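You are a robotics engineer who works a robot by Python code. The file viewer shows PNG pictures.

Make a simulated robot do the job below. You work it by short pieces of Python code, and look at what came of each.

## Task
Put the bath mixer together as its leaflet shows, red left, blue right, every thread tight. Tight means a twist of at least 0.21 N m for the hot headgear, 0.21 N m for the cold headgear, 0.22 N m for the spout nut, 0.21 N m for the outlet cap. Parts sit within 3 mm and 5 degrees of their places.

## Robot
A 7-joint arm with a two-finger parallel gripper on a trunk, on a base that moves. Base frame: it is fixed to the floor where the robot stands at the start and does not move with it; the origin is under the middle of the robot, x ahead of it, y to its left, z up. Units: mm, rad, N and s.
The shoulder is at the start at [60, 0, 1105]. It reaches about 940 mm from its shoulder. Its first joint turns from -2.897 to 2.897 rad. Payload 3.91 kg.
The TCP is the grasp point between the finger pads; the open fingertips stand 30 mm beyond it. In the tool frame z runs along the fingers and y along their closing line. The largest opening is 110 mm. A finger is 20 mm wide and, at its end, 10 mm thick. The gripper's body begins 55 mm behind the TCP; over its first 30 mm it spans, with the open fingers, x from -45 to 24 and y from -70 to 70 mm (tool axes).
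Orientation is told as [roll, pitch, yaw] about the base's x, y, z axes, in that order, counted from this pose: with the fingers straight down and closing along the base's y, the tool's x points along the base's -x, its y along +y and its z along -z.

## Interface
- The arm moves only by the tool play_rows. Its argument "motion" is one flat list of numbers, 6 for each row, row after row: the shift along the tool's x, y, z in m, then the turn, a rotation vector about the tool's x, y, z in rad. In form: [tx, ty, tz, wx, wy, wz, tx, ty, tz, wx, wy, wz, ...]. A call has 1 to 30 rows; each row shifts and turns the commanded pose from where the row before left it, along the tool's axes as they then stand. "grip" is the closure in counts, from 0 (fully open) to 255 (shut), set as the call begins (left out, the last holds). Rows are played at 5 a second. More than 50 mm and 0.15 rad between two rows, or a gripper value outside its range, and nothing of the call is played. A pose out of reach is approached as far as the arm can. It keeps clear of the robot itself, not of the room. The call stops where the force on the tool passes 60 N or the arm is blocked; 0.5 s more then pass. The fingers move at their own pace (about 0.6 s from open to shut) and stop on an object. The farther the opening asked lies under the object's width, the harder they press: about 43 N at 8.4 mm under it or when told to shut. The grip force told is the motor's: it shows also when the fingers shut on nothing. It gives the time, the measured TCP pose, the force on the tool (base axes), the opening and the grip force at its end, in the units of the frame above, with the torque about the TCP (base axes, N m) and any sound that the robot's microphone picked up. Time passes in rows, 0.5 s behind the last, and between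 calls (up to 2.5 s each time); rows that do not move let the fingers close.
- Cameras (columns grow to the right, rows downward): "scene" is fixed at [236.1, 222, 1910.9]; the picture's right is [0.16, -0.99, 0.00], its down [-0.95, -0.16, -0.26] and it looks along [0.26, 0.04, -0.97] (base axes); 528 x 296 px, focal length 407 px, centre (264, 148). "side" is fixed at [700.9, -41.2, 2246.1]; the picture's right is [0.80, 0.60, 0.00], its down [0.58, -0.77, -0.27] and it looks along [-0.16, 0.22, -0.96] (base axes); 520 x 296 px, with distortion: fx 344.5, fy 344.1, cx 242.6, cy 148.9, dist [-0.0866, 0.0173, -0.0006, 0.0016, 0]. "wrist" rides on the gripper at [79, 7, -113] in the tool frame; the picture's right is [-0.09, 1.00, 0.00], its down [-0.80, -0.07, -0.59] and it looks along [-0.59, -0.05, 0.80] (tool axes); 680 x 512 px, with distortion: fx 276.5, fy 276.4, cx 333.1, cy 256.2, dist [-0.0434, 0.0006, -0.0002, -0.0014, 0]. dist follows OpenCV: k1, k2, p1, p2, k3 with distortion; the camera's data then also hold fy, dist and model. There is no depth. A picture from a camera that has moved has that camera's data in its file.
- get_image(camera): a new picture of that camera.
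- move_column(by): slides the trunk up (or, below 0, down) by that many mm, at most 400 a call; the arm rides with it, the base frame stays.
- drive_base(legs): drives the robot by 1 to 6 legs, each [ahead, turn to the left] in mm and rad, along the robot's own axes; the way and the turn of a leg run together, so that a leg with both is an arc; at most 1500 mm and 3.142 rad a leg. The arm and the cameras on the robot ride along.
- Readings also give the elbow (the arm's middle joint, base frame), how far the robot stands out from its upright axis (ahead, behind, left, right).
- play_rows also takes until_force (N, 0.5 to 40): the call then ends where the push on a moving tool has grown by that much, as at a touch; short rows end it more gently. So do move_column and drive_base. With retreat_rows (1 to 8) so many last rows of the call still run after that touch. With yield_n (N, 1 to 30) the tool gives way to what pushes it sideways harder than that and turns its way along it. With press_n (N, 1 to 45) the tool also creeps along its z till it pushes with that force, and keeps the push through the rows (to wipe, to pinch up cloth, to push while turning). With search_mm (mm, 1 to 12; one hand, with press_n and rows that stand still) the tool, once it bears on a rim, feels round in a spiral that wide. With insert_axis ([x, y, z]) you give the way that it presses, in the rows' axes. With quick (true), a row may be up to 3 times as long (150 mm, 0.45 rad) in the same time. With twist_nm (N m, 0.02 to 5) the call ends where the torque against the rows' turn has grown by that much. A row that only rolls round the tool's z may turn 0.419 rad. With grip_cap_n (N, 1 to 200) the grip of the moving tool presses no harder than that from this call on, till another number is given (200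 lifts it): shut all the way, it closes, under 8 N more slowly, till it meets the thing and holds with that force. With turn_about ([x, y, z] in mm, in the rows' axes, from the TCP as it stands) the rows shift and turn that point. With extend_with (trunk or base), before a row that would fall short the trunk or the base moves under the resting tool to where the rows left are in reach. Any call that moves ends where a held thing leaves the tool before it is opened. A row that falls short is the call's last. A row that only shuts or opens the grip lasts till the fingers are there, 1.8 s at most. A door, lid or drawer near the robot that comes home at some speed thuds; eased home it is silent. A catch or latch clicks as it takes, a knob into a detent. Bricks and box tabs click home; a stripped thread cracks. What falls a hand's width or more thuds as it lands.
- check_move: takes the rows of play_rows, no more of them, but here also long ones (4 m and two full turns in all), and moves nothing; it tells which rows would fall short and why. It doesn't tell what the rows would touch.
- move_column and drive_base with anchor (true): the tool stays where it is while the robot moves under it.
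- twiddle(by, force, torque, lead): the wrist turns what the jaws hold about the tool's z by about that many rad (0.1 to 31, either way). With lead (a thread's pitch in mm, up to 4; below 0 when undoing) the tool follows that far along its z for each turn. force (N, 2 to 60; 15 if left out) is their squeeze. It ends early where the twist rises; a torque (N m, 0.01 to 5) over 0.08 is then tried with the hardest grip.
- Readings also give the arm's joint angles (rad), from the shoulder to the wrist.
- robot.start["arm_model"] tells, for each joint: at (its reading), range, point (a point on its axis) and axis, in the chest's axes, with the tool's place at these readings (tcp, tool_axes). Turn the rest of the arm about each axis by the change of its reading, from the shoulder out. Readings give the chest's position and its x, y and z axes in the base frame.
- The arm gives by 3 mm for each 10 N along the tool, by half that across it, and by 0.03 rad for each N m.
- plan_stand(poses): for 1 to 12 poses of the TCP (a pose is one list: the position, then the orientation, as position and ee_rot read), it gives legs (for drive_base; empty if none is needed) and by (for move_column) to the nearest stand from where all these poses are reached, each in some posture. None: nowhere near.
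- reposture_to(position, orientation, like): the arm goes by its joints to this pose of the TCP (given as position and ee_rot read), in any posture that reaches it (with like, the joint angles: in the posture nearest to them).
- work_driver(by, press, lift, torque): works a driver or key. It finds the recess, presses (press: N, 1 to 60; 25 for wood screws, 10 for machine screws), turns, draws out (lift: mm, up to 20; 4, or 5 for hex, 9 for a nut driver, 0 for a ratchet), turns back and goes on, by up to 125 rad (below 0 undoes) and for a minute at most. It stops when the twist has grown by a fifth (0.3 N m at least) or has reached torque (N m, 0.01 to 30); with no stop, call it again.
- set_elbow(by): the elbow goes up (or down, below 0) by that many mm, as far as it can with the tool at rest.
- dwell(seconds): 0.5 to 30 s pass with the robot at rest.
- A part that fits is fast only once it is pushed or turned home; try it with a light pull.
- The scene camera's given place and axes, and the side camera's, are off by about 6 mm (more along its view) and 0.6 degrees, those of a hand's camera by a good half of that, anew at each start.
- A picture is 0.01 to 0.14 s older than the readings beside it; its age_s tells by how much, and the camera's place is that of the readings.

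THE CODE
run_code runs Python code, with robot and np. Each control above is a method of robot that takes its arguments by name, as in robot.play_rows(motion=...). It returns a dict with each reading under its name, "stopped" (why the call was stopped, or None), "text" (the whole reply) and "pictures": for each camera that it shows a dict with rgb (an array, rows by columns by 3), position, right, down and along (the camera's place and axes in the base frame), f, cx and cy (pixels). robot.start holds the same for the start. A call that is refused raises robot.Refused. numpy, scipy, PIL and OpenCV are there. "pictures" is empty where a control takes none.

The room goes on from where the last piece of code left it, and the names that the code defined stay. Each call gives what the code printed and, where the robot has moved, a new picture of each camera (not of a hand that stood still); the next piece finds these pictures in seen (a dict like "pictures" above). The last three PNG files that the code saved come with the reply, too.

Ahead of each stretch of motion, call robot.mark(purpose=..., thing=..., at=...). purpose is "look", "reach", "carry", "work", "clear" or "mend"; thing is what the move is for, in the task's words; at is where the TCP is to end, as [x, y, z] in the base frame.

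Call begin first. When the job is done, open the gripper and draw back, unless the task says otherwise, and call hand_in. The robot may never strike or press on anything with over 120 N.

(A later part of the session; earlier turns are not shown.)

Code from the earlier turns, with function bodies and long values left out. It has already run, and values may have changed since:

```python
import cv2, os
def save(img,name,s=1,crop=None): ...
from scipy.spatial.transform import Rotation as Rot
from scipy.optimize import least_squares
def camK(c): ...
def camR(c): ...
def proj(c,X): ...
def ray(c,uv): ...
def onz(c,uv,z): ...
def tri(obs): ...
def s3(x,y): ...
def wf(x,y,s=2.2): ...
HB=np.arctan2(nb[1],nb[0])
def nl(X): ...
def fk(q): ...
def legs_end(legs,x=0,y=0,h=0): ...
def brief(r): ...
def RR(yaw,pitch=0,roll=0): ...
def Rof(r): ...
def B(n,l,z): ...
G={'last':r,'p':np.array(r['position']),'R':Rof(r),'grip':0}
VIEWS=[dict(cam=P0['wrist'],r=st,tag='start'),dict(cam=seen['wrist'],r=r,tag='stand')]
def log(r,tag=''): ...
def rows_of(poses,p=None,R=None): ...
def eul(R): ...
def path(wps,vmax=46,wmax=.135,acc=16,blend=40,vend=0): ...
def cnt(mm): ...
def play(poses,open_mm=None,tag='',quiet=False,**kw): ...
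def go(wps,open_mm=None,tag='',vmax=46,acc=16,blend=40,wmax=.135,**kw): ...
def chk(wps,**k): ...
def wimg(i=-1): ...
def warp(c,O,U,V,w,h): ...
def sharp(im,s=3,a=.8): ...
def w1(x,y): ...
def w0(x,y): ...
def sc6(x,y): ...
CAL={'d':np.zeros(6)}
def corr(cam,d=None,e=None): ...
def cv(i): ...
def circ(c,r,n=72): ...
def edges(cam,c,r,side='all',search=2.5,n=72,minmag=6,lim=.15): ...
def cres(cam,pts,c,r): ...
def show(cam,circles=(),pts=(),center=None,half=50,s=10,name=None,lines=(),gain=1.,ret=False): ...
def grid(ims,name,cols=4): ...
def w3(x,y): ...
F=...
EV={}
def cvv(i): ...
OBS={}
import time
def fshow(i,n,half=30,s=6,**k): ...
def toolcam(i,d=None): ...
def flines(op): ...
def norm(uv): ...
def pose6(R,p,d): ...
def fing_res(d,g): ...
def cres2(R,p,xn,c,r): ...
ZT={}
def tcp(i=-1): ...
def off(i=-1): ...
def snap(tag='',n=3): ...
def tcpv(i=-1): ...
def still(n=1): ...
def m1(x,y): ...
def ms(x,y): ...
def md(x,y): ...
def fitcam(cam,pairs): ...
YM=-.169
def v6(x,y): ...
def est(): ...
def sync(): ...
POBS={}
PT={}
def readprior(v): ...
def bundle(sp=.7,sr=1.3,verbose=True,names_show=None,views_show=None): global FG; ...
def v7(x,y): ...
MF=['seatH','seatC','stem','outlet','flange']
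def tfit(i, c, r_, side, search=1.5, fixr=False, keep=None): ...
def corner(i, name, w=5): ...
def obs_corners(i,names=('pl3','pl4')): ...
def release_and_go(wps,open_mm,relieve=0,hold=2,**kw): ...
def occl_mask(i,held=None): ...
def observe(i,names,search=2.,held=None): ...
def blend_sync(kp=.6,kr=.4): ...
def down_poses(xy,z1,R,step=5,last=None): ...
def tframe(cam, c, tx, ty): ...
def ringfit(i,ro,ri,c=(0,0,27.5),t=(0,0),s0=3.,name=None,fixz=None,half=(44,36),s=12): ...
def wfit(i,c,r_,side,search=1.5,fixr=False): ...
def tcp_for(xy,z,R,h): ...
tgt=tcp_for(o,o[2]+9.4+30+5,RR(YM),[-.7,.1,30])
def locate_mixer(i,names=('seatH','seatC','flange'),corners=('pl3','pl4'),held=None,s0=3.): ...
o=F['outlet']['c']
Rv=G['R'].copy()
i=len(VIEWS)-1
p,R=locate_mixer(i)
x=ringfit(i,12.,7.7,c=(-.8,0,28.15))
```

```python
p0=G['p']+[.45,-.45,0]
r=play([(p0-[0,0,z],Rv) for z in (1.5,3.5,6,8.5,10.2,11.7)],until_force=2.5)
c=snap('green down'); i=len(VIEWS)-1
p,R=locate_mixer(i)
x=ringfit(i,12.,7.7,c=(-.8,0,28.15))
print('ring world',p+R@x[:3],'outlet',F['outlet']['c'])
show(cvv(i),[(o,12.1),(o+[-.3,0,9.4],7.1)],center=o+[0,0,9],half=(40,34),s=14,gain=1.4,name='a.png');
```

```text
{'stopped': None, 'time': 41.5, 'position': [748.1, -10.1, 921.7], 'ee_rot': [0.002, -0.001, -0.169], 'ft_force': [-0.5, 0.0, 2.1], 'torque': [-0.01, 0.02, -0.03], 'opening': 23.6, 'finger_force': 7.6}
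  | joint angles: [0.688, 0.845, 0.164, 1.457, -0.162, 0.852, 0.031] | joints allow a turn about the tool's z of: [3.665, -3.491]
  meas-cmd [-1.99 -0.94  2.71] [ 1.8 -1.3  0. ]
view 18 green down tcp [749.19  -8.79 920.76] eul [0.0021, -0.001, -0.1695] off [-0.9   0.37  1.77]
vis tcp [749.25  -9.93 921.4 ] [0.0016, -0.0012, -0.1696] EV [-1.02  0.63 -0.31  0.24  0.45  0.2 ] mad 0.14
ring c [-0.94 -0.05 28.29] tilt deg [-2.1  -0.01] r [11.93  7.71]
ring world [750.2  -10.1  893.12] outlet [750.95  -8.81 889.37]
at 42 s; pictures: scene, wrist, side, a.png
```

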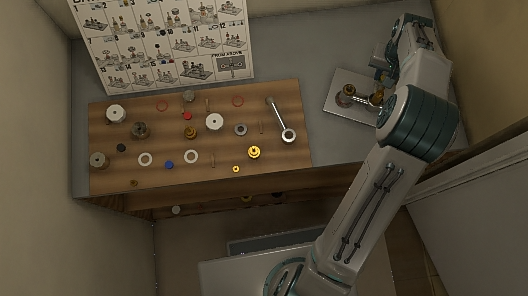

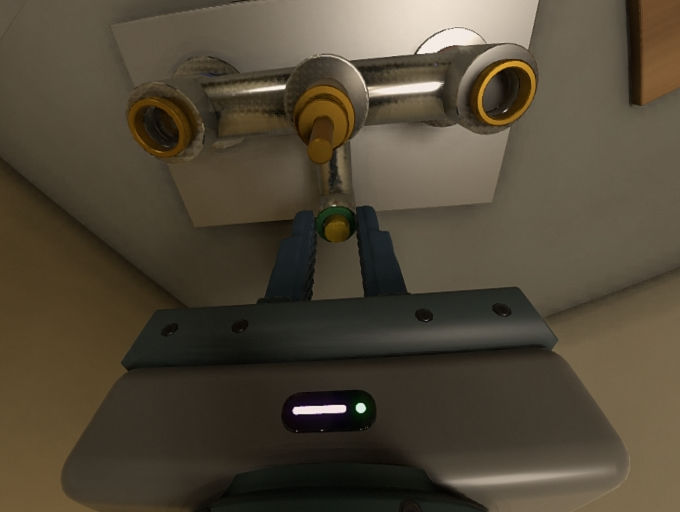

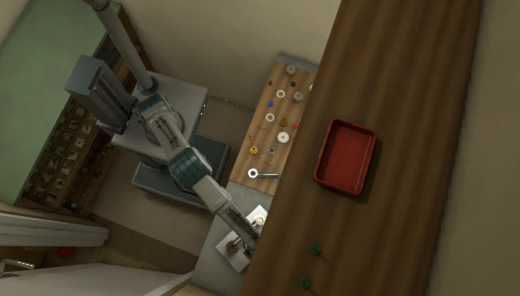

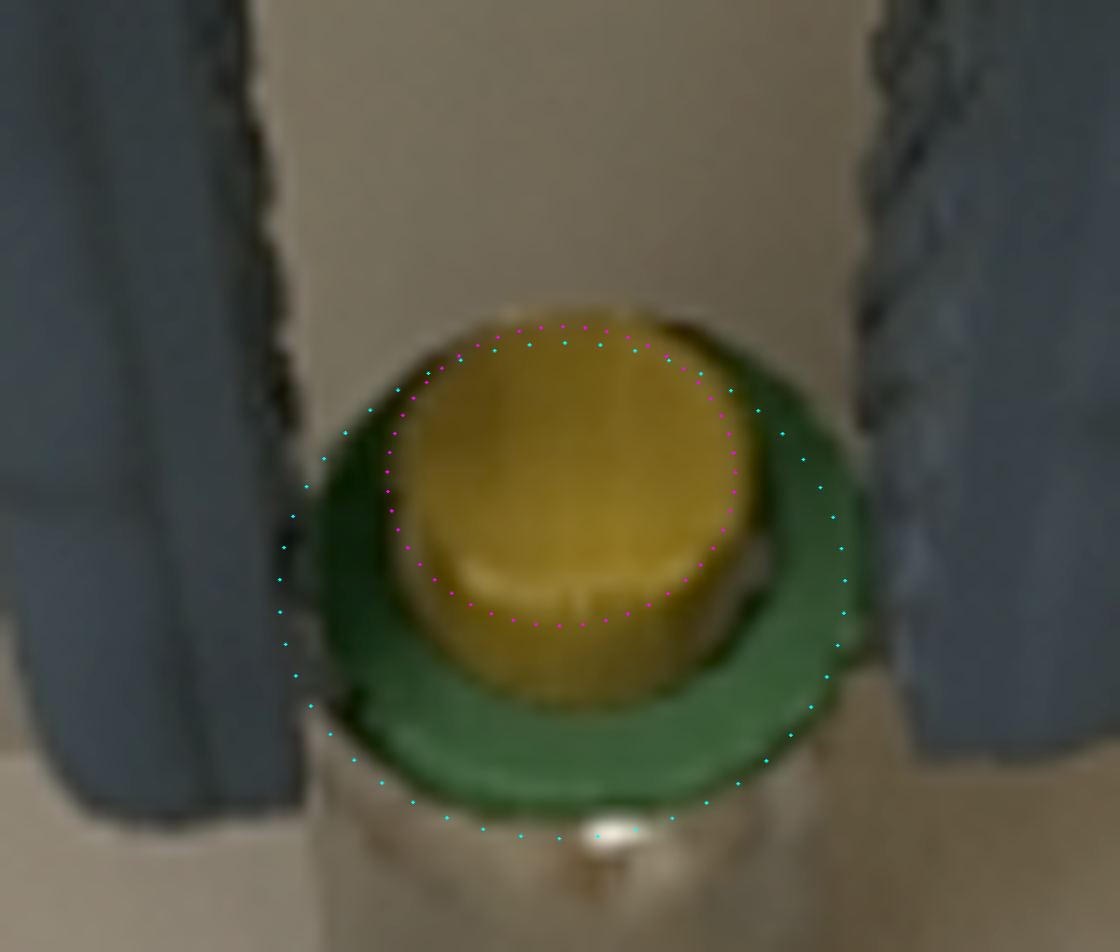

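```python
r=play([(G['p']+[.7,.9,.3],Rv)])
c=snap('green centred'); i=len(VIEWS)-1
p,R=locate_mixer(i)
x=ringfit(i,12.,7.7,c=(-.8,0,28.15))
print('ring world',p+R@x[:3],'outlet',F['outlet']['c'])
show(cvv(i),[(o,12.1),(o+[-.3,0,9.4],7.1)],center=o+[0,0,9],half=(40,34),s=14,gain=1.4,name='a.png');
# the cap, from earlier views
capX,e=tri([(cvv(1),w1(728,178)),(cvv(0),w0(686,190)),(cvv(2),np.array([292,29.]))]); print(capX,e)
grid([show(cvv(k),[(capX,15.5),(np.r_[capX[:2],829.2],15.5)],center=capX-[0,0,9],half=34,s=7,gain=1.2) for k in (2,3,4)],'b.png',3)
```

```text
{'stopped': None, 'time': 41.9, 'position': [750.6, -8.9, 922.4], 'ee_rot': [0.0, -0.001, -0.169], 'ft_force': [-0.6, 0.5, 1.9], 'torque': [-0.03, 0.04, -0.03], 'opening': 23.3, 'finger_force': 6.6}
  | joint angles: [0.686, 0.846, 0.164, 1.456, -0.162, 0.853, 0.033] | joints allow a turn about the tool's z of: [3.665, -3.491]
  meas-cmd [-0.19 -0.64  3.11] [-0.2 -1.  -0. ]
view 19 green centred tcp [750.65  -7.98 920.42] eul [-0.0006, -0.0002, -0.1696] off [-0.14  0.28  1.13]
vis tcp [750.17  -8.58 921.34] [-0.0, -0.0003, -0.1696] EV [-0.77  0.29 -0.92  0.04 -0.43 -0.35] mad 0.15
ring c [-0.92  0.27 28.19] tilt deg [ 3.29 -3.18] r [11.63  7.7 ]
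ring world [751.14  -8.48 893.15] outlet [751.04  -8.79 889.34]
[634.16 506.1  849.56] [array([ 0.1, -0.5]), array([0.1, 1. ]), array([ 0.1, -1.2])]
at 42 s; pictures: scene, wrist, side, a.png, b.png
```

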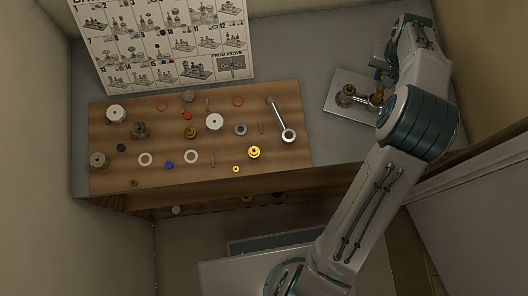

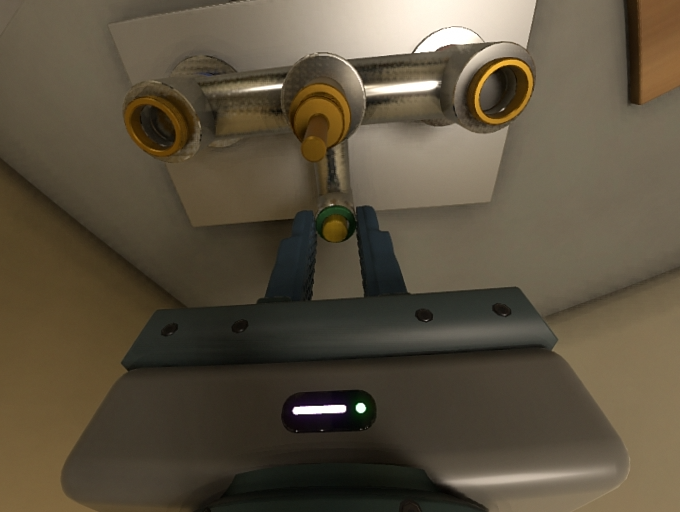

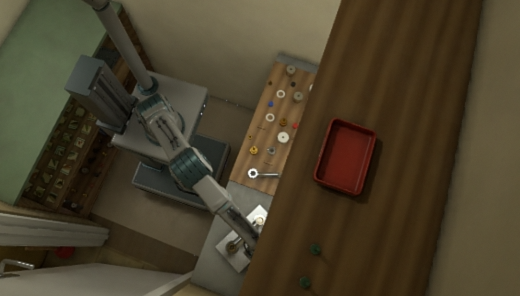

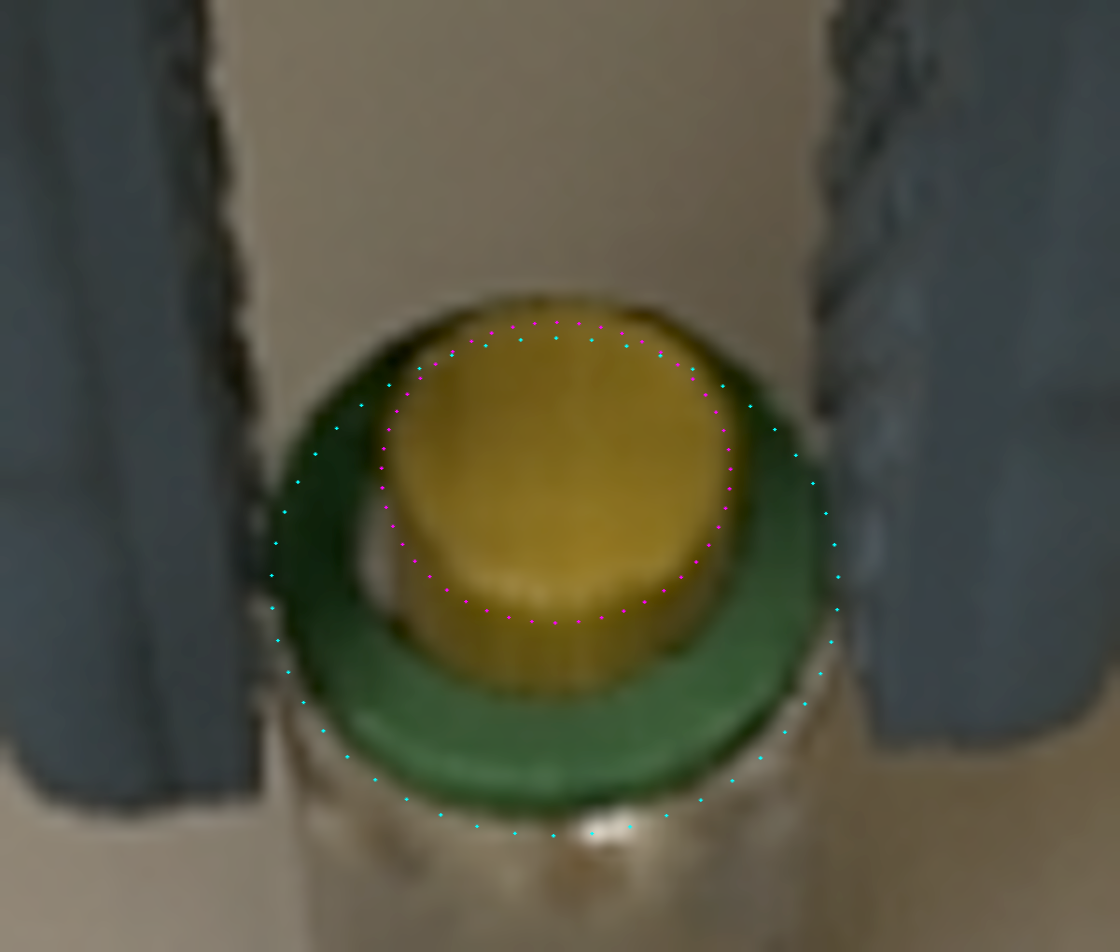

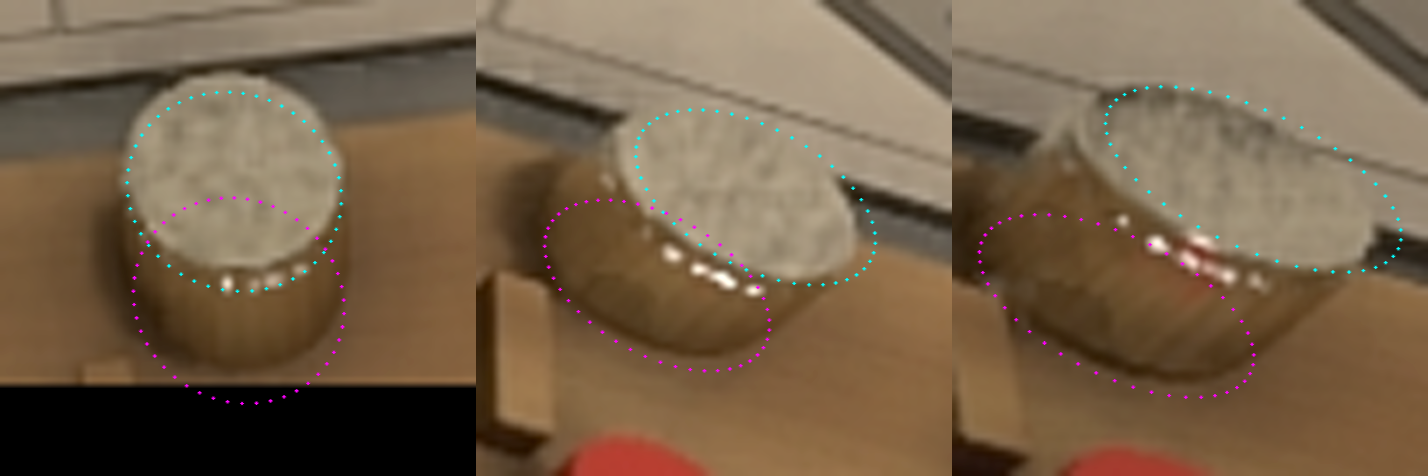

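```python
pts=[]
for k,(x_,y_) in zip((2,3,4),((232,168),(735-476,192),(1228-952,178))):
    show(cvv(k),center=capX-[0,0,9],half=34,s=7); pts.append((cvv(k),G['back'](x_,y_)))
X,e=tri(pts+[(cvv(1),w1(728,178))]); print(X,e)
F['cap']=dict(c=X,r=[15.],sides=['all'])
for it in range(2):
    for k in (1,3,4): observe(k,['cap'],1.5)
    bundle(verbose=it==1,names_show=['cap','red'],views_show=[3])
cc=F['cap']['c']
grid([show(cvv(k),[(cc,F['cap']['r'][0]),(np.r_[cc[:2],829.2],15.5)],center=cc-[0,0,9],half=34,s=7,gain=1.2) for k in (2,3,4)],'b.png',3)
f0=lambda x,y:np.array([679-((x+.5)/6-.5),511-(80+(y+.5)/6-.5)]); f2=lambda x,y:np.array([679-(180+(x+.5)/7-.5),511-(230+(y+.5)/7-.5)])
for a,b in (((422,183),(1016,176)),((643,655),(1031,845)),((662,520),(1138,648))):
    X,e=tri([(cvv(0),f0(*a)),(cvv(2),f2(*b))]); print(nl(X),e)
print(nl(cc))
```

```text
[638.23 506.88 846.36] [array([ 0.1, -1.3]), array([-0.5,  0.5]), array([0.4, 0.4]), array([-0.3,  0.2])]
cal [-0.97 -1.16 -0.91 -2.02  3.83 -0.75] +- [0.2  0.3  0.47 1.07 0.94 0.84] finger [ 9.15  0.74 29.89] rms 1.04
 view 3 [ 0.61 -0.73 -0.43 -2.11  0.24  0.85] mad px 0.139
  cap [637.24 507.55 847.15] [15.74] +- [0.63 0.31 0.45]
  red [581.12 500.61 840.05] [10.78] +- [0.47 0.28 0.35]
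[ 926.2  346.7 1064. ] [array([-0.1, -0.1]), array([0.1, 0.1])]
[862.2 352.1 945.8] [array([0.2, 0.2]), array([-0.1, -0.4])]
[879.1 329.1 976.8] [array([-0., -0.]), array([0. , 0.1])]
[758.  298.5 847.1]
at 42 s; pictures: b.png
```

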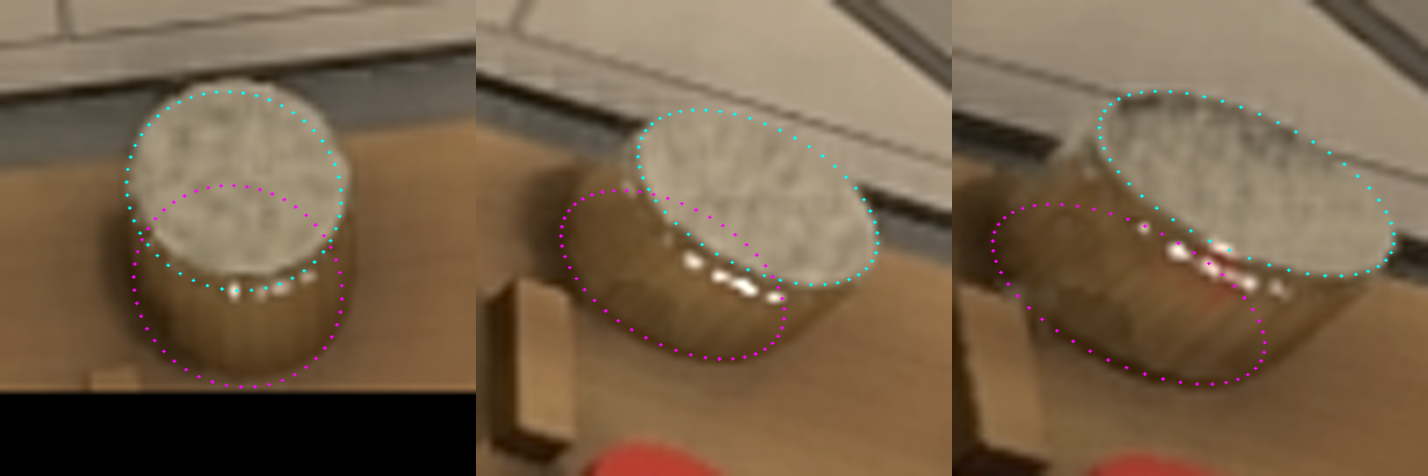

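```python
def release_and_go(wps,open_mm,relieve=0,hold=2,**kw):
    p=G['p']+[0,0,relieve]; R=G['R']; pre=[(p,R)]*hold
    p_old=G['p'].copy(); G['p']=p; ps=path(wps,**kw); G['p']=p_old
    return play(pre+ps,open_mm=open_mm)
G['p']=np.array([750.2,-8.7,920.6])
robot.mark(purpose='clear',thing='green washer',at=[750,-9,970])
r=release_and_go([(np.array([750.2,-8.7,970]),YM)],44,relieve=.6)
c=snap('green done'); i=len(VIEWS)-1
p,R=locate_mixer(i); o=F['outlet']['c']
show(cvv(i),[(o+[0,0,3.5],12.),(o+[0,0,10],7.1)],center=o+[0,0,5],half=(30,26),s=16,gain=1.3,name='a.png');
print('green',wfit(i,o+[0,0,3.5],12,'near',fixr=True)[:2],'valve',wfit(i,o+[0,0,10],7.1,'all')[:2])
blend_sync(.6,.5)
cc=F['cap']['c']
robot.mark(purpose='reach',thing='outlet cap',at=[cc[0],cc[1],867])
r=go([(np.array([745,70,985.]),None),(np.array([650,440,975.]),None),(np.r_[cc[:2],905],HB)],blend=60)
c=snap('cap hover'); i=len(VIEWS)-1
def locate(i,names,s0=2.5,held=None,showf=None):
    for it in range(3):
        observe(i,names,(s0,1.5,1.2)[it],held); bundle(verbose=False)
    p,R=tcpv(i); D_=G['res']
    print('vis tcp',p,eul(R).round(4).tolist(),'EV',EV[i],'mad',np.median(np.abs(np.concatenate([D_[k] for k in D_ if k[0]==i]))).round(2))
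    for n in showf or names[:1]: print(' ',n,F[n]['c'],np.array(F[n]['r']),'+-',F[n].get('sd'),'in tool',R.T@(F[n]['c']-p))
    return p,R
p,R=locate(i,['cap','red','ringA','shroudB'])
grid([fshow(i,n,40,5,gain=1.2) for n in ['cap','red','ringA']],'b.png',3)
```

```text
{'stopped': None, 'time': 43.7, 'position': [750.4, -8.2, 970.9], 'ee_rot': [0.0, -0.003, -0.169], 'ft_force': [-0.2, 0.1, 0.5], 'torque': [0.03, 0.01, -0.02], 'opening': 44.4, 'finger_force': 0.0}
  | joint angles: [0.688, 0.771, 0.169, 1.44, -0.145, 0.941, 0.024] | joints allow a turn about the tool's z of: [3.665, -3.491]
  meas-cmd [0.2 0.5 0.9] [-0.5 -3.  -0. ]
view 20 green done tcp [750.36  -7.24 970.37] eul [0.0014, -0.001, -0.1704] off [0.16 1.46 0.37]
vis tcp [750.    -7.6  970.79] [0.0006, -0.0017, -0.1698] EV [-0.41 -0.06 -0.49  0.77  0.24  0.85] mad 0.15
green (array([750.8 ,  -8.55, 892.75]), np.float64(11.995037342241767)) valve (array([751.3 ,  -9.1 , 899.25]), np.float64(7.149488912902923))
{'stopped': None, 'time': 47.1, 'position': [640.9, 508.2, 906.9], 'ee_rot': [0.004, -0.004, 0.293], 'ft_force': [-0.1, 0.3, 0.0], 'torque': [0.03, 0.0, 0.01], 'opening': 44.4, 'finger_force': 0.1}
  | joint angles: [-0.155, 0.885, 0.286, 1.457, -0.295, 0.836, 0.581] | joints allow a turn about the tool's z of: [3.316, -4.014]
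  meas-cmd [3.65 0.63 1.9 ] [ 5.  -2.7 -4.4]
view 21 cap hover tcp [639.81 507.61 906.33] eul [0.0025, -0.0056, 0.2911] off [2.55 0.04 1.33]
vis tcp [639.69 507.88 906.7 ] [0.003, -0.0055, 0.2928] EV [ 0.1   0.2  -0.34 -0.18 -1.4   1.01] mad 0.23
  cap [637.87 507.51 846.95] [15.69] +- [0.48 0.28 0.38] in tool [ 2.18 -0.01 59.74]
at 47 s; pictures: scene, wrist, side, a.png, b.png
```

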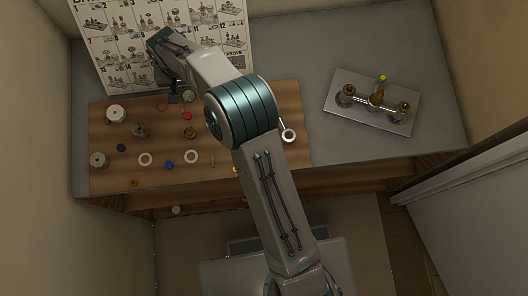

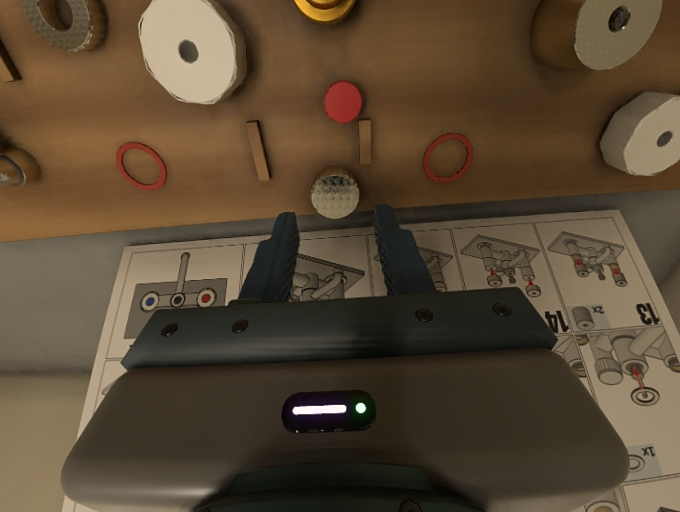

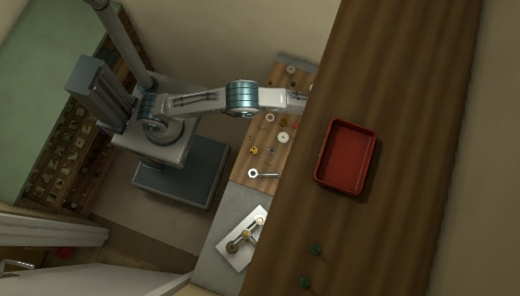

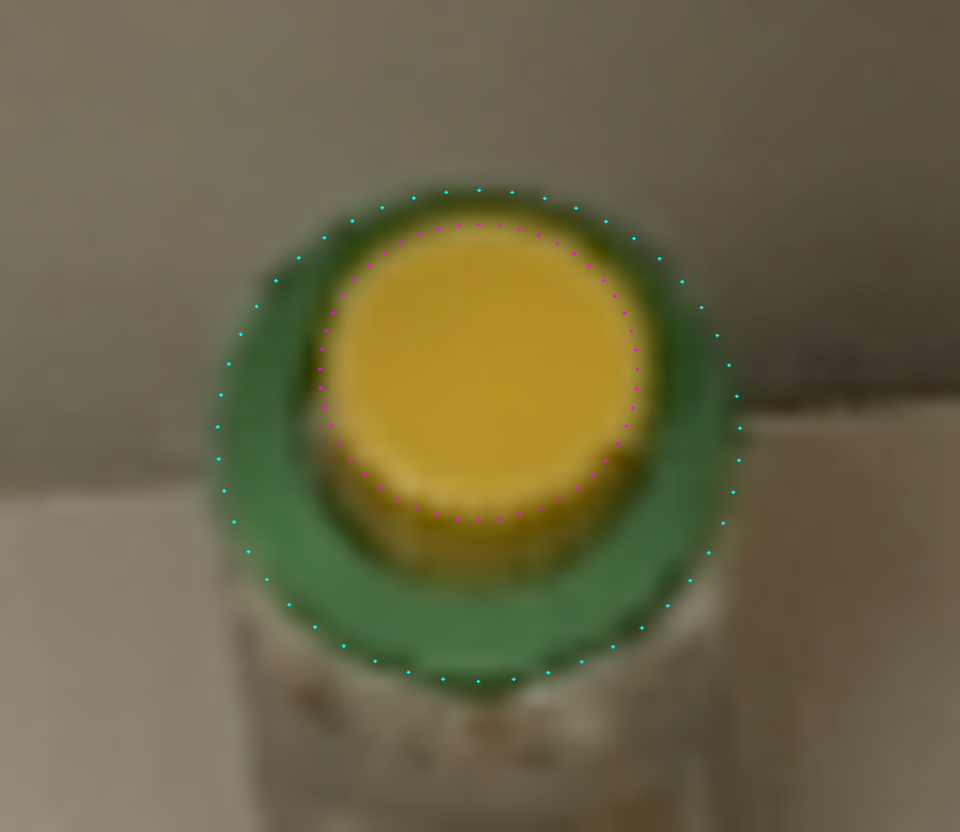

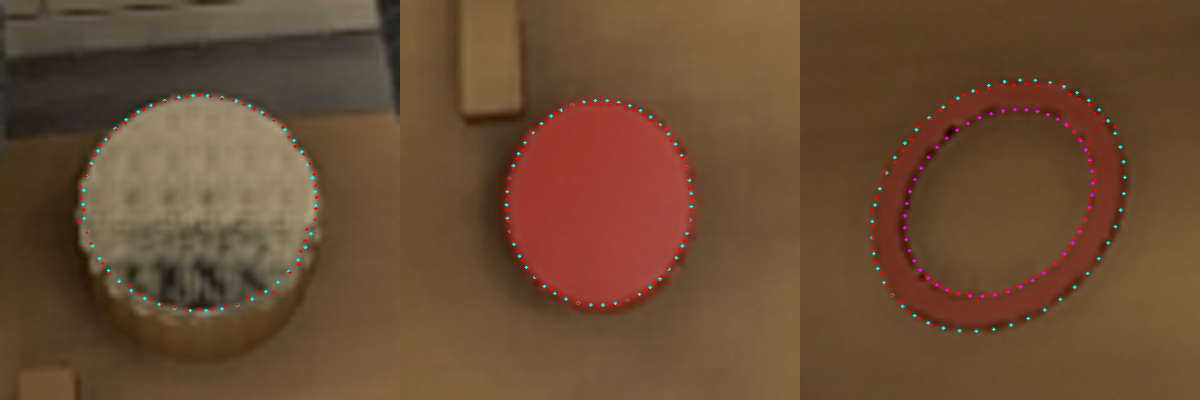

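```python
blend_sync(.8,.7); cc=F['cap']['c']
r=go([(np.r_[cc[:2],867.],HB)],acc=12)
r=play(still(1),open_mm=0,grip_cap_n=20)
c=snap('cap shut'); i=len(VIEWS)-1
p,R=locate(i,['red','ringA','shroudB'])
zt=p[2]-cc[2]
a=tfit(i,[0,0,zt],15.7,(-1.1,-.4),2.5,fixr=True); b=tfit(i,[0,0,zt+17.8],16.3,(.5,1.1),2.5,fixr=True); print(a[:2],b[:2])
show(toolcam(i),[a[:2],b[:2]],[a[2],b[2]],center=[0,0,zt+9],half=(50,42),s=10,gain=1.3,name='a.png');
```

```text
{'stopped': None, 'time': 48.4, 'position': [637.6, 507.5, 867.0], 'ee_rot': [-0.002, 0.004, 0.295], 'ft_force': [-0.4, 0.2, 0.3], 'torque': [0.01, -0.01, -0.01], 'opening': 44.4, 'finger_force': 0.0}
  | joint angles: [-0.173, 0.951, 0.264, 1.456, -0.307, 0.78, 0.592] | joints allow a turn about the tool's z of: [3.316, -4.014]
  meas-cmd [-0.27 -0.01  0.  ] [-3.1  3.2 -2.4]
{'stopped': None, 'time': 49.4, 'position': [637.7, 507.9, 866.8], 'ee_rot': [-0.003, 0.004, 0.299], 'ft_force': [-0.4, -1.6, 1.1], 'torque': [-0.01, 0.0, 0.0], 'opening': 31.9, 'finger_force': 17.1}
  | mean force: [-0.05, 0.12, 0.17] | joint angles: [-0.173, 0.951, 0.264, 1.454, -0.309, 0.782, 0.586] | joints allow a turn about the tool's z of: [3.316, -4.014]
  meas-cmd [-0.17  0.39 -0.2 ] [-4.   2.9  1.6]
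view 22 cap shut tcp [637.29 507.7  866.42] eul [-0.0028, 0.0051, 0.299] off [-0.58  0.19 -0.58]
vis tcp [637.33 507.18 866.49] [-0.0034, 0.005, 0.2993] EV [-0.46 -0.04 -0.09  0.17  0.37  0.57] mad 0.17
  red [581.45 500.69 840.05] [10.66] +- [0.37 0.25 0.34] in tool [55.18 10.36 26.68]
(array([-0.65,  0.12, 19.54]), np.float64(15.707497018849288)) (array([-0.49,  0.12, 37.34]), np.float64(16.299281460204774))
at 49 s; pictures: scene, wrist, side, a.png
```

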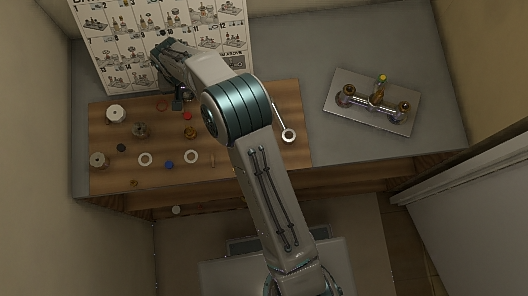

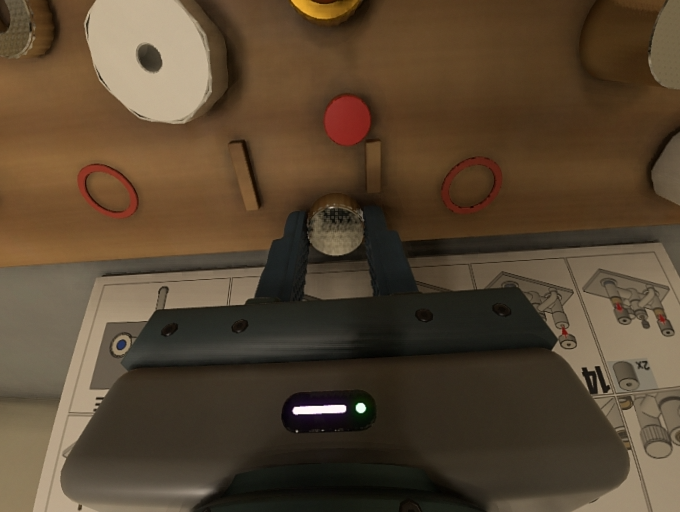

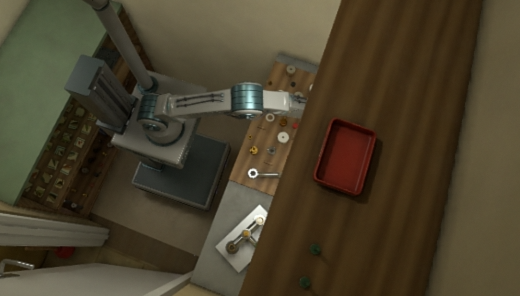

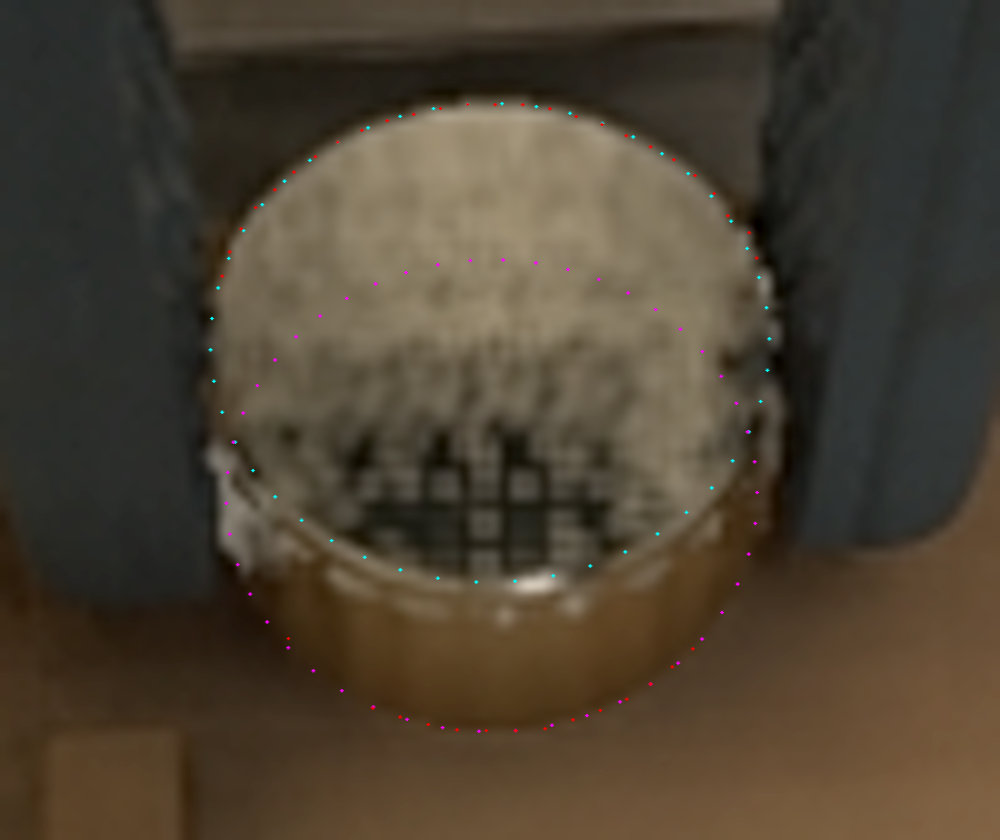

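```python
blend_sync(.6,.5); o=F['outlet']['c']; H=np.array([-.55,.1,37.3])
robot.mark(purpose='carry',thing='outlet cap onto the outlet',at=[750.4,-8.8,925])
tgt=tcp_for(o,897.5+37.3,RR(YM),H)
r=go([(G['p']+[0,0,90],None),(np.array([690,280,980.]),None),(np.array([748,80,978.]),None),(np.r_[tgt[:2],972],YM),(tgt,YM)],blend=45)
c=snap('cap over'); i=len(VIEWS)-1
p,R=locate_mixer(i); o=F['outlet']['c']
a=tfit(i,[-.6,0,19.5],15.7,(-1.1,-.4),2.,fixr=True); b=tfit(i,[-.5,0,37.3],16.3,(.5,1.1),2.,fixr=True); print(a[:2],b[:2])
print('cap bottom',p+R@H,'outlet',o)
show(toolcam(i),[a[:2],b[:2]],[a[2],b[2]],center=[0,0,30],half=(50,42),s=10,gain=1.3,name='a.png');
```

```text
{'stopped': None, 'time': 53.2, 'position': [752.7, -9.8, 930.7], 'ee_rot': [0.001, 0.004, -0.167], 'ft_force': [0.3, 0.3, -0.9], 'torque': [-0.01, 0.02, 0.01], 'opening': 31.8, 'finger_force': 16.9}
  | joint angles: [0.686, 0.838, 0.162, 1.442, -0.159, 0.878, 0.024] | joints allow a turn about the tool's z of: [3.665, -3.491]
  meas-cmd [ 2.25 -1.06 -4.1 ] [1.7 3.8 2. ]
view 23 cap over tcp [751.58  -8.58 931.49] eul [-0.0022, 0.0017, -0.1663] off [ 1.13  0.17 -3.31]
vis tcp [751.66  -9.03 932.42] [-0.0016, 0.0034, -0.1656] EV [-0.54  0.96 -0.63 -1.81 -0.84  0.26] mad 0.43
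(array([-0.36,  0.26, 19.5 ]), np.float64(15.702737528580942)) (array([-0.5 ,  0.03, 37.3 ]), np.float64(16.29940180844283))
cap bottom [752.08  -9.06 895.11] outlet [751.13  -8.77 889.31]
at 53 s; pictures: scene, wrist, side, a.png
```

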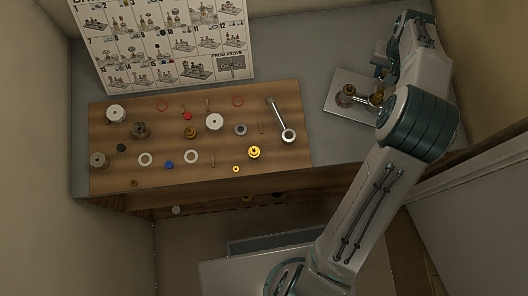

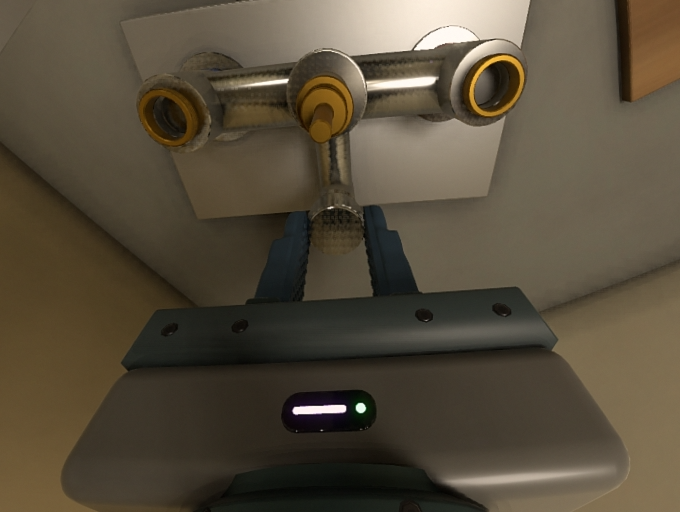

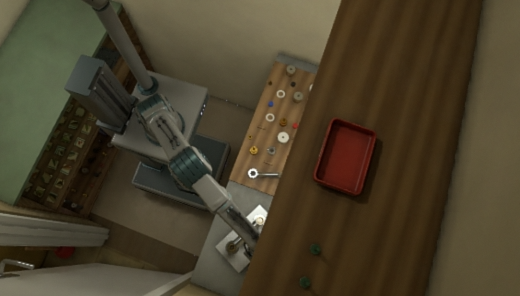

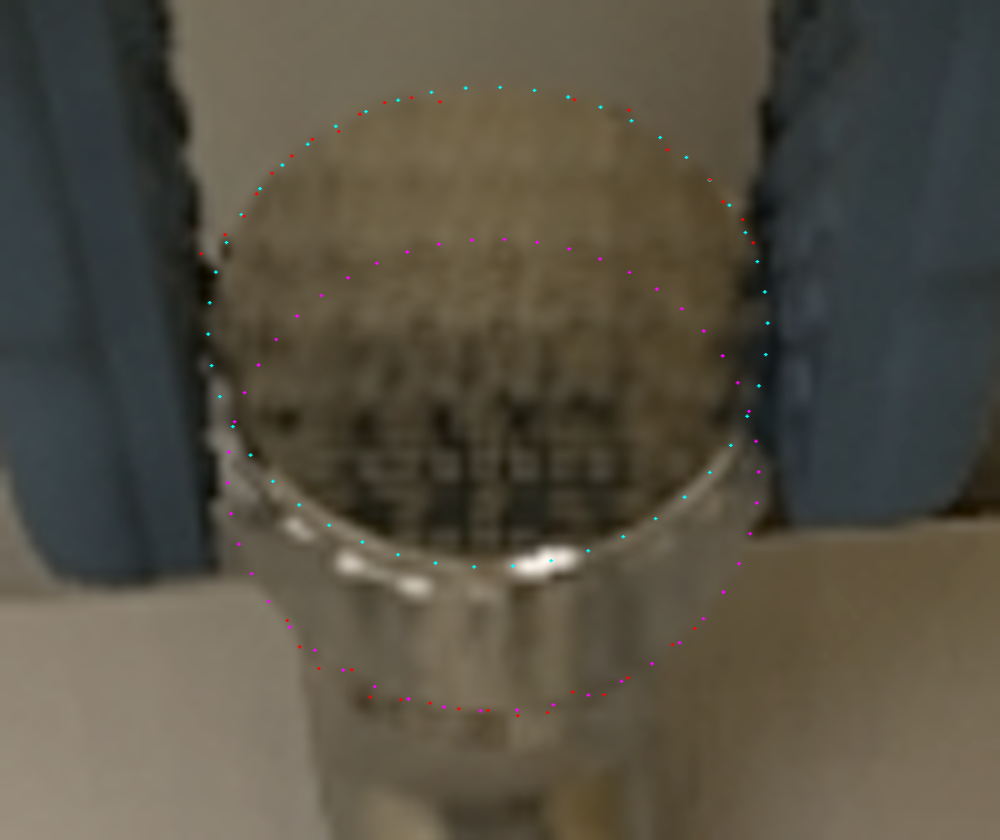

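```python
p,R=locate_mixer(i,s0=2.)
print({k:np.round(np.median(np.abs(v)),2) for k,v in G['res'].items() if k[0]==i})
print('cap bottom',p+R@H,'outlet',F['outlet']['c'])
grid([fshow(i,n,44,5,gain=1.3) for n in ('seatH','seatC','flange')],'a.png',3)
```

```text
vis tcp [751.65  -9.04 932.43] [-0.0016, 0.0034, -0.1656] EV [-0.53  0.96 -0.64 -1.8  -0.78  0.21] mad 0.44
{(23, 'seatH', 0): np.float64(0.45), (23, 'seatH', 1): np.float64(0.53), (23, 'seatC', 0): np.float64(0.45), (23, 'seatC', 1): np.float64(0.35), (23, 'pl3'): np.float64(0.37), (23, 'pl4'): np.float64(1.37)}
cap bottom [752.08  -9.06 895.13] outlet [751.13  -8.77 889.3 ]
at 53 s; pictures: a.png
```

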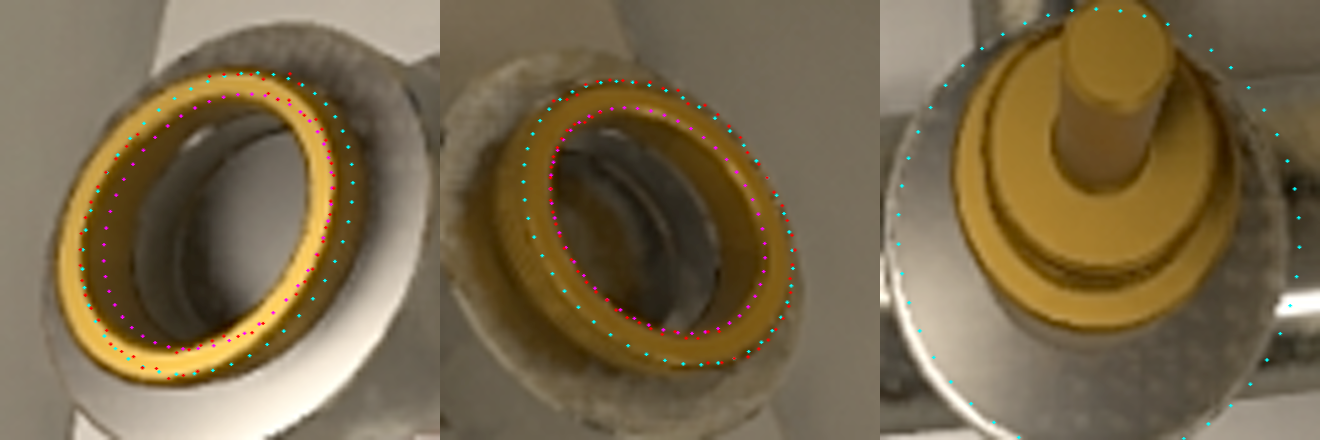

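```python
def gradimg(cam):
    im=cv2.GaussianBlur(cam['rgb'].astype(np.float32),(0,0),.6)
    return cv2.Sobel(im,cv2.CV_32F,1,0)/8,cv2.Sobel(im,cv2.CV_32F,0,1)/8
def coarse_shift(cam,f,m,rng=7):
    gx,gy=gradimg(cam); U=[];Nn=[]
    for r_ in f['r']:
        X,N=circ(f['c'],r_,48); uv=proj(cam,X); t=np.roll(uv,-1,0)-np.roll(uv,1,0); t/=np.linalg.norm(t,axis=1)[:,None]
        U.append(uv);Nn.append(np.c_[t[:,1],-t[:,0]])
    U=np.vstack(U);Nn=np.vstack(Nn); q=np.clip(np.round(U).astype(int),0,[679,511]); ok=~m[q[:,1],q[:,0]]&(U[:,0]>8)&(U[:,0]<672)&(U[:,1]>8)
    if ok.sum()<12: return np.zeros(2)
    U=U[ok];Nn=Nn[ok]; s=np.arange(-rng,rng+.01,.5); SX,SY=np.meshgrid(s,s); Sh=np.c_[SX.ravel(),SY.ravel()]
    Pp=(U[None]+Sh[:,None]).astype(np.float32)
    a=cv2.remap(gx,Pp[...,0],Pp[...,1],cv2.INTER_LINEAR);b=cv2.remap(gy,Pp[...,0],Pp[...,1],cv2.INTER_LINEAR)
    g=np.linalg.norm(a*Nn[None,:,0,None]+b*Nn[None,:,1,None],axis=2)
    return Sh[(np.sqrt(g).mean(1)*np.exp(-.5*(Sh**2).sum(1)/20**2)).argmax()]
def observe(i,names,search=2.,held=None,coarse=False):
    m=occl_mask(i,held); cam0=cvv(i)
    for n in names:
        f=F[n]; cam=dict(cam0)
        u=proj(cam,f['c'])[0]; d=f['c']-cam['position']
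        if not(-20<u[0]<700 and -20<u[1]<400) or d@cam['along']/np.linalg.norm(d)<.5:
            for k in range(len(f['r'])): OBS.pop((i,n,k),None)
            continue
        if coarse:
            sh=coarse_shift(cam,f,m); cam['cx']+=sh[0]; cam['cy']+=sh[1]; G.setdefault('sh',{})[n]=sh
        for k,(r_,sd) in enumerate(zip(f['r'],f['sides'])):
            u=proj(cam,circ(f['c'],r_,12)[0]); per=np.linalg.norm(u-np.roll(u,1,0),axis=1).sum()
            e=edges(cam,f['c'],r_,sd,search,n=int(np.clip(per/1.5,16,60)))
            if len(e):
                q=np.clip(np.round(e).astype(int),0,[679,511]); e=e[~m[q[:,1],q[:,0]]]
            OBS[(i,n,k)]=e
def pnp(i):
    # pose of one view against the fixed model
    keys=[k for k in OBS if k[0]==i and len(OBS[k])>3]; XN={k:norm(OBS[k]) for k in keys}; pk=[k for k in POBS if k[0]==i]; PN={k:norm([POBS[k]])[0] for k in pk}
    R1,p1=camR(VIEWS[i]['cam']),np.array(VIEWS[i]['cam']['position']); rd=readprior(i)
    def parts(e):
        R,p=pose6(R1,p1,CAL['d']+e); out=[cres2(R,p,XN[k],F[k[1]]['c'],F[k[1]]['r'][k[2]]) for k in keys]
        for k in pk: Y=R@(PT[k[1]]-p); out.append((Y[:2]/Y[2]-PN[k])*276.5)
        return out
    e=EV.get(i,.35*rd).copy()
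    for sc_ in (3,1,.35,.35):
        w=[min(1,np.sqrt(10/len(a)))/.25/np.sqrt(1+(a/sc_)**2) for a in parts(e)]
        e=least_squares(lambda e:np.concatenate([a*b for a,b in zip(parts(e),w)]+[e/([.7]*3+[1.3]*3),(e-rd)/([.9]*3+[2.]*3)]),e).x
    EV[i]=e; pp=parts(e); return (np.median(np.abs(np.concatenate(pp))) if pp else -1)
def locate(i,names,held=None,showf=None,corners=(),full=True):
    G['sh']={}
    for k in [k for k in POBS if k[0]==i and corners]: POBS.pop(k)
    EV[i]=.35*readprior(i)
    observe(i,names,1.5,held,coarse=True); pnp(i)
    if full: bundle(verbose=False)
    observe(i,names,1.3,held); obs_corners(i,corners); mad=pnp(i)
    if full: bundle(verbose=False); mad=pnp(i)
    p,R=tcpv(i)
    print('vis tcp',p,eul(R).round(4).tolist(),'EV',EV[i],'mad',round(mad,2),{k:v.tolist() for k,v in G['sh'].items()})
    for n in (names[:1] if showf is None else showf): print(' ',n,F[n]['c'],np.array(F[n]['r']),'+-',F[n].get('sd'),'in tool',R.T@(F[n]['c']-p))
    return p,R
def locate_mixer(i,names=('seatH','seatC'),corners=('pl3','pl4'),held=None,full=False): return locate(i,list(names),held,[],corners,full)
t=time.time()
p,R=locate_mixer(i); print(time.time()-t); bundle(names_show=MF,views_show=[i]); print(time.time()-t); p,R=tcpv(i)
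print('cap bottom',p+R@H,'outlet',F['outlet']['c'])
grid([fshow(i,n,44,5,gain=1.3) for n in ('seatH','seatC','flange')],'a.png',3)
```

```text
vis tcp [751.74 -10.06 930.74] [-0.0015, 0.003, -0.1655] EV [-1.53  0.18  0.92 -1.39 -0.96  0.22] mad 0.14 {'seatH': [3.0, 0.5], 'seatC': [2.0, -1.0]}
0.3627939224243164
cal [-1.17 -1.16 -1.23 -1.53  2.66 -0.21] +- [0.19 0.29 0.42 0.98 0.85 0.8 ] finger [ 9.17  0.8  29.81] rms 1.04
 view 23 [-1.4   0.24  0.74 -1.37 -0.87  0.2 ] mad px 0.146
  seatH [700.34  76.11 906.27] [11.85 10.02] +- [0.35 0.27 0.65]
  seatC [675.52 -72.01 906.27] [12.41  9.89] +- [0.34 0.37 0.65]
  stem [688.41   1.44 966.8 ] [3.01] +- [0.35 0.28 0.6 ]
  outlet [751.    -8.62 889.71] [12.16  8.06] +- [0.45 0.27 0.76]
  flange [688.42   1.45 888.59] [20.19] +- [0.35 0.28 0.74]
1.4180541038513184
cap bottom [752.15  -9.97 893.63] outlet [751.    -8.62 889.71]
at 53 s; pictures: a.png
```

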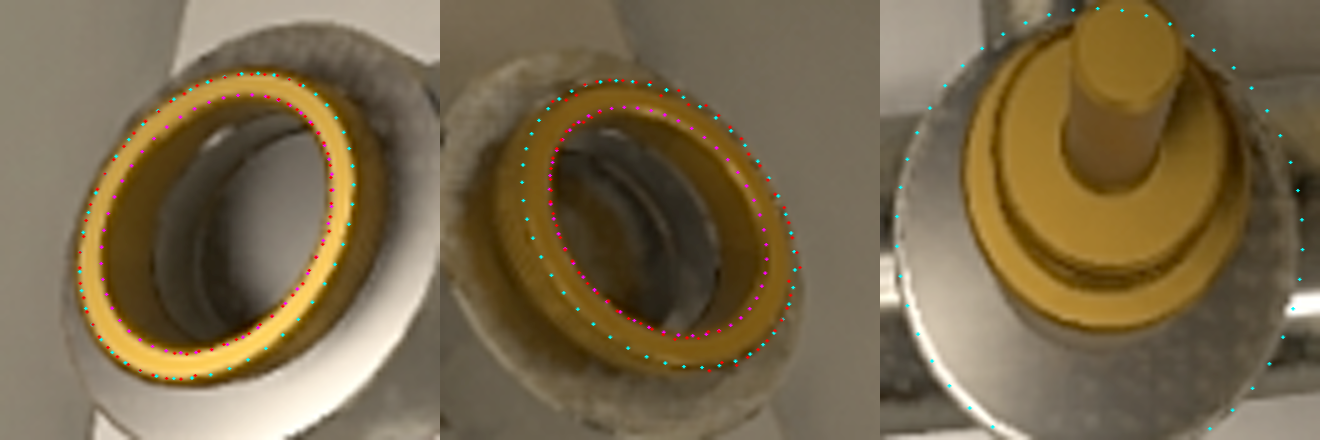

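```python
G['p']=p.copy(); G['R']=Rot.from_rotvec(.6*Rot.from_matrix(R@G['R'].T).as_rotvec()).as_matrix()@G['R']
Rv=RR(YM); t0=tcp_for(F['outlet']['c'],p[2]+.3,Rv,H); print(t0)
r=play([(t0,Rv)]+[(t0-[0,0,z],Rv) for z in (1.5,3.5,5.5,7.5,9.5,11.5)],until_force=4)
c=snap('cap down'); i=len(VIEWS)-1
p,R=locate_mixer(i)
a=tfit(i,[-.6,0,19.5],15.7,(-1.1,-.4),2.,fixr=True); b=tfit(i,[-.5,0,37.3],16.3,(.5,1.1),2.,fixr=True); print(a[:2],b[:2])
print('cap bottom',p+R@H,'outlet',F['outlet']['c'])
show(toolcam(i),[a[:2],b[:2]],[a[2],b[2]],center=[0,0,30],half=(50,42),s=10,gain=1.3,name='a.png');
```

```text
[750.45  -8.63 931.23]
{'stopped': "stopped in row 3: the force on the tool changed by as much as was asked; the commanded pose now lies on the row's line, as far along as the tool got", 'time': 54.2, 'position': [749.3, -8.4, 933.0], 'ee_rot': [0.002, -0.004, -0.17], 'ft_force': [2.5, -1.8, -1.5], 'torque': [-0.01, -0.1, -0.02], 'opening': 31.0, 'finger_force': 21.0}
  | joint angles: [0.686, 0.827, 0.162, 1.459, -0.155, 0.86, 0.031] | joints allow a turn about the tool's z of: [3.665, -3.491] | stopped in row 3: the force on the tool changed by as much as was asked; the commanded pose now lies on the row's line, as far along as the tool got
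  meas-cmd [-1.15  0.23 13.27] [ 1.3 -4.3 -1. ]
view 24 cap down tcp [751.01  -7.99 931.89] eul [0.0027, -0.0076, -0.1713] off [ 0.56  0.64 12.16]
vis tcp [750.63  -8.43 931.53] [0.0019, -0.0062, -0.1708] EV [-0.46 -0.22  0.14 -1.37  0.48  0.87] mad 0.11 {'seatH': [1.5, -0.5], 'seatC': [-0.5, -1.0]}
(array([ 0.74,  0.06, 19.5 ]), np.float64(15.701369500375426)) (array([ 0.17, -0.15, 37.3 ]), np.float64(16.299305425775685))
cap bottom [751.43  -8.4  894.23] outlet [751.    -8.62 889.71]
at 54 s; pictures: scene, wrist, side, a.png
```

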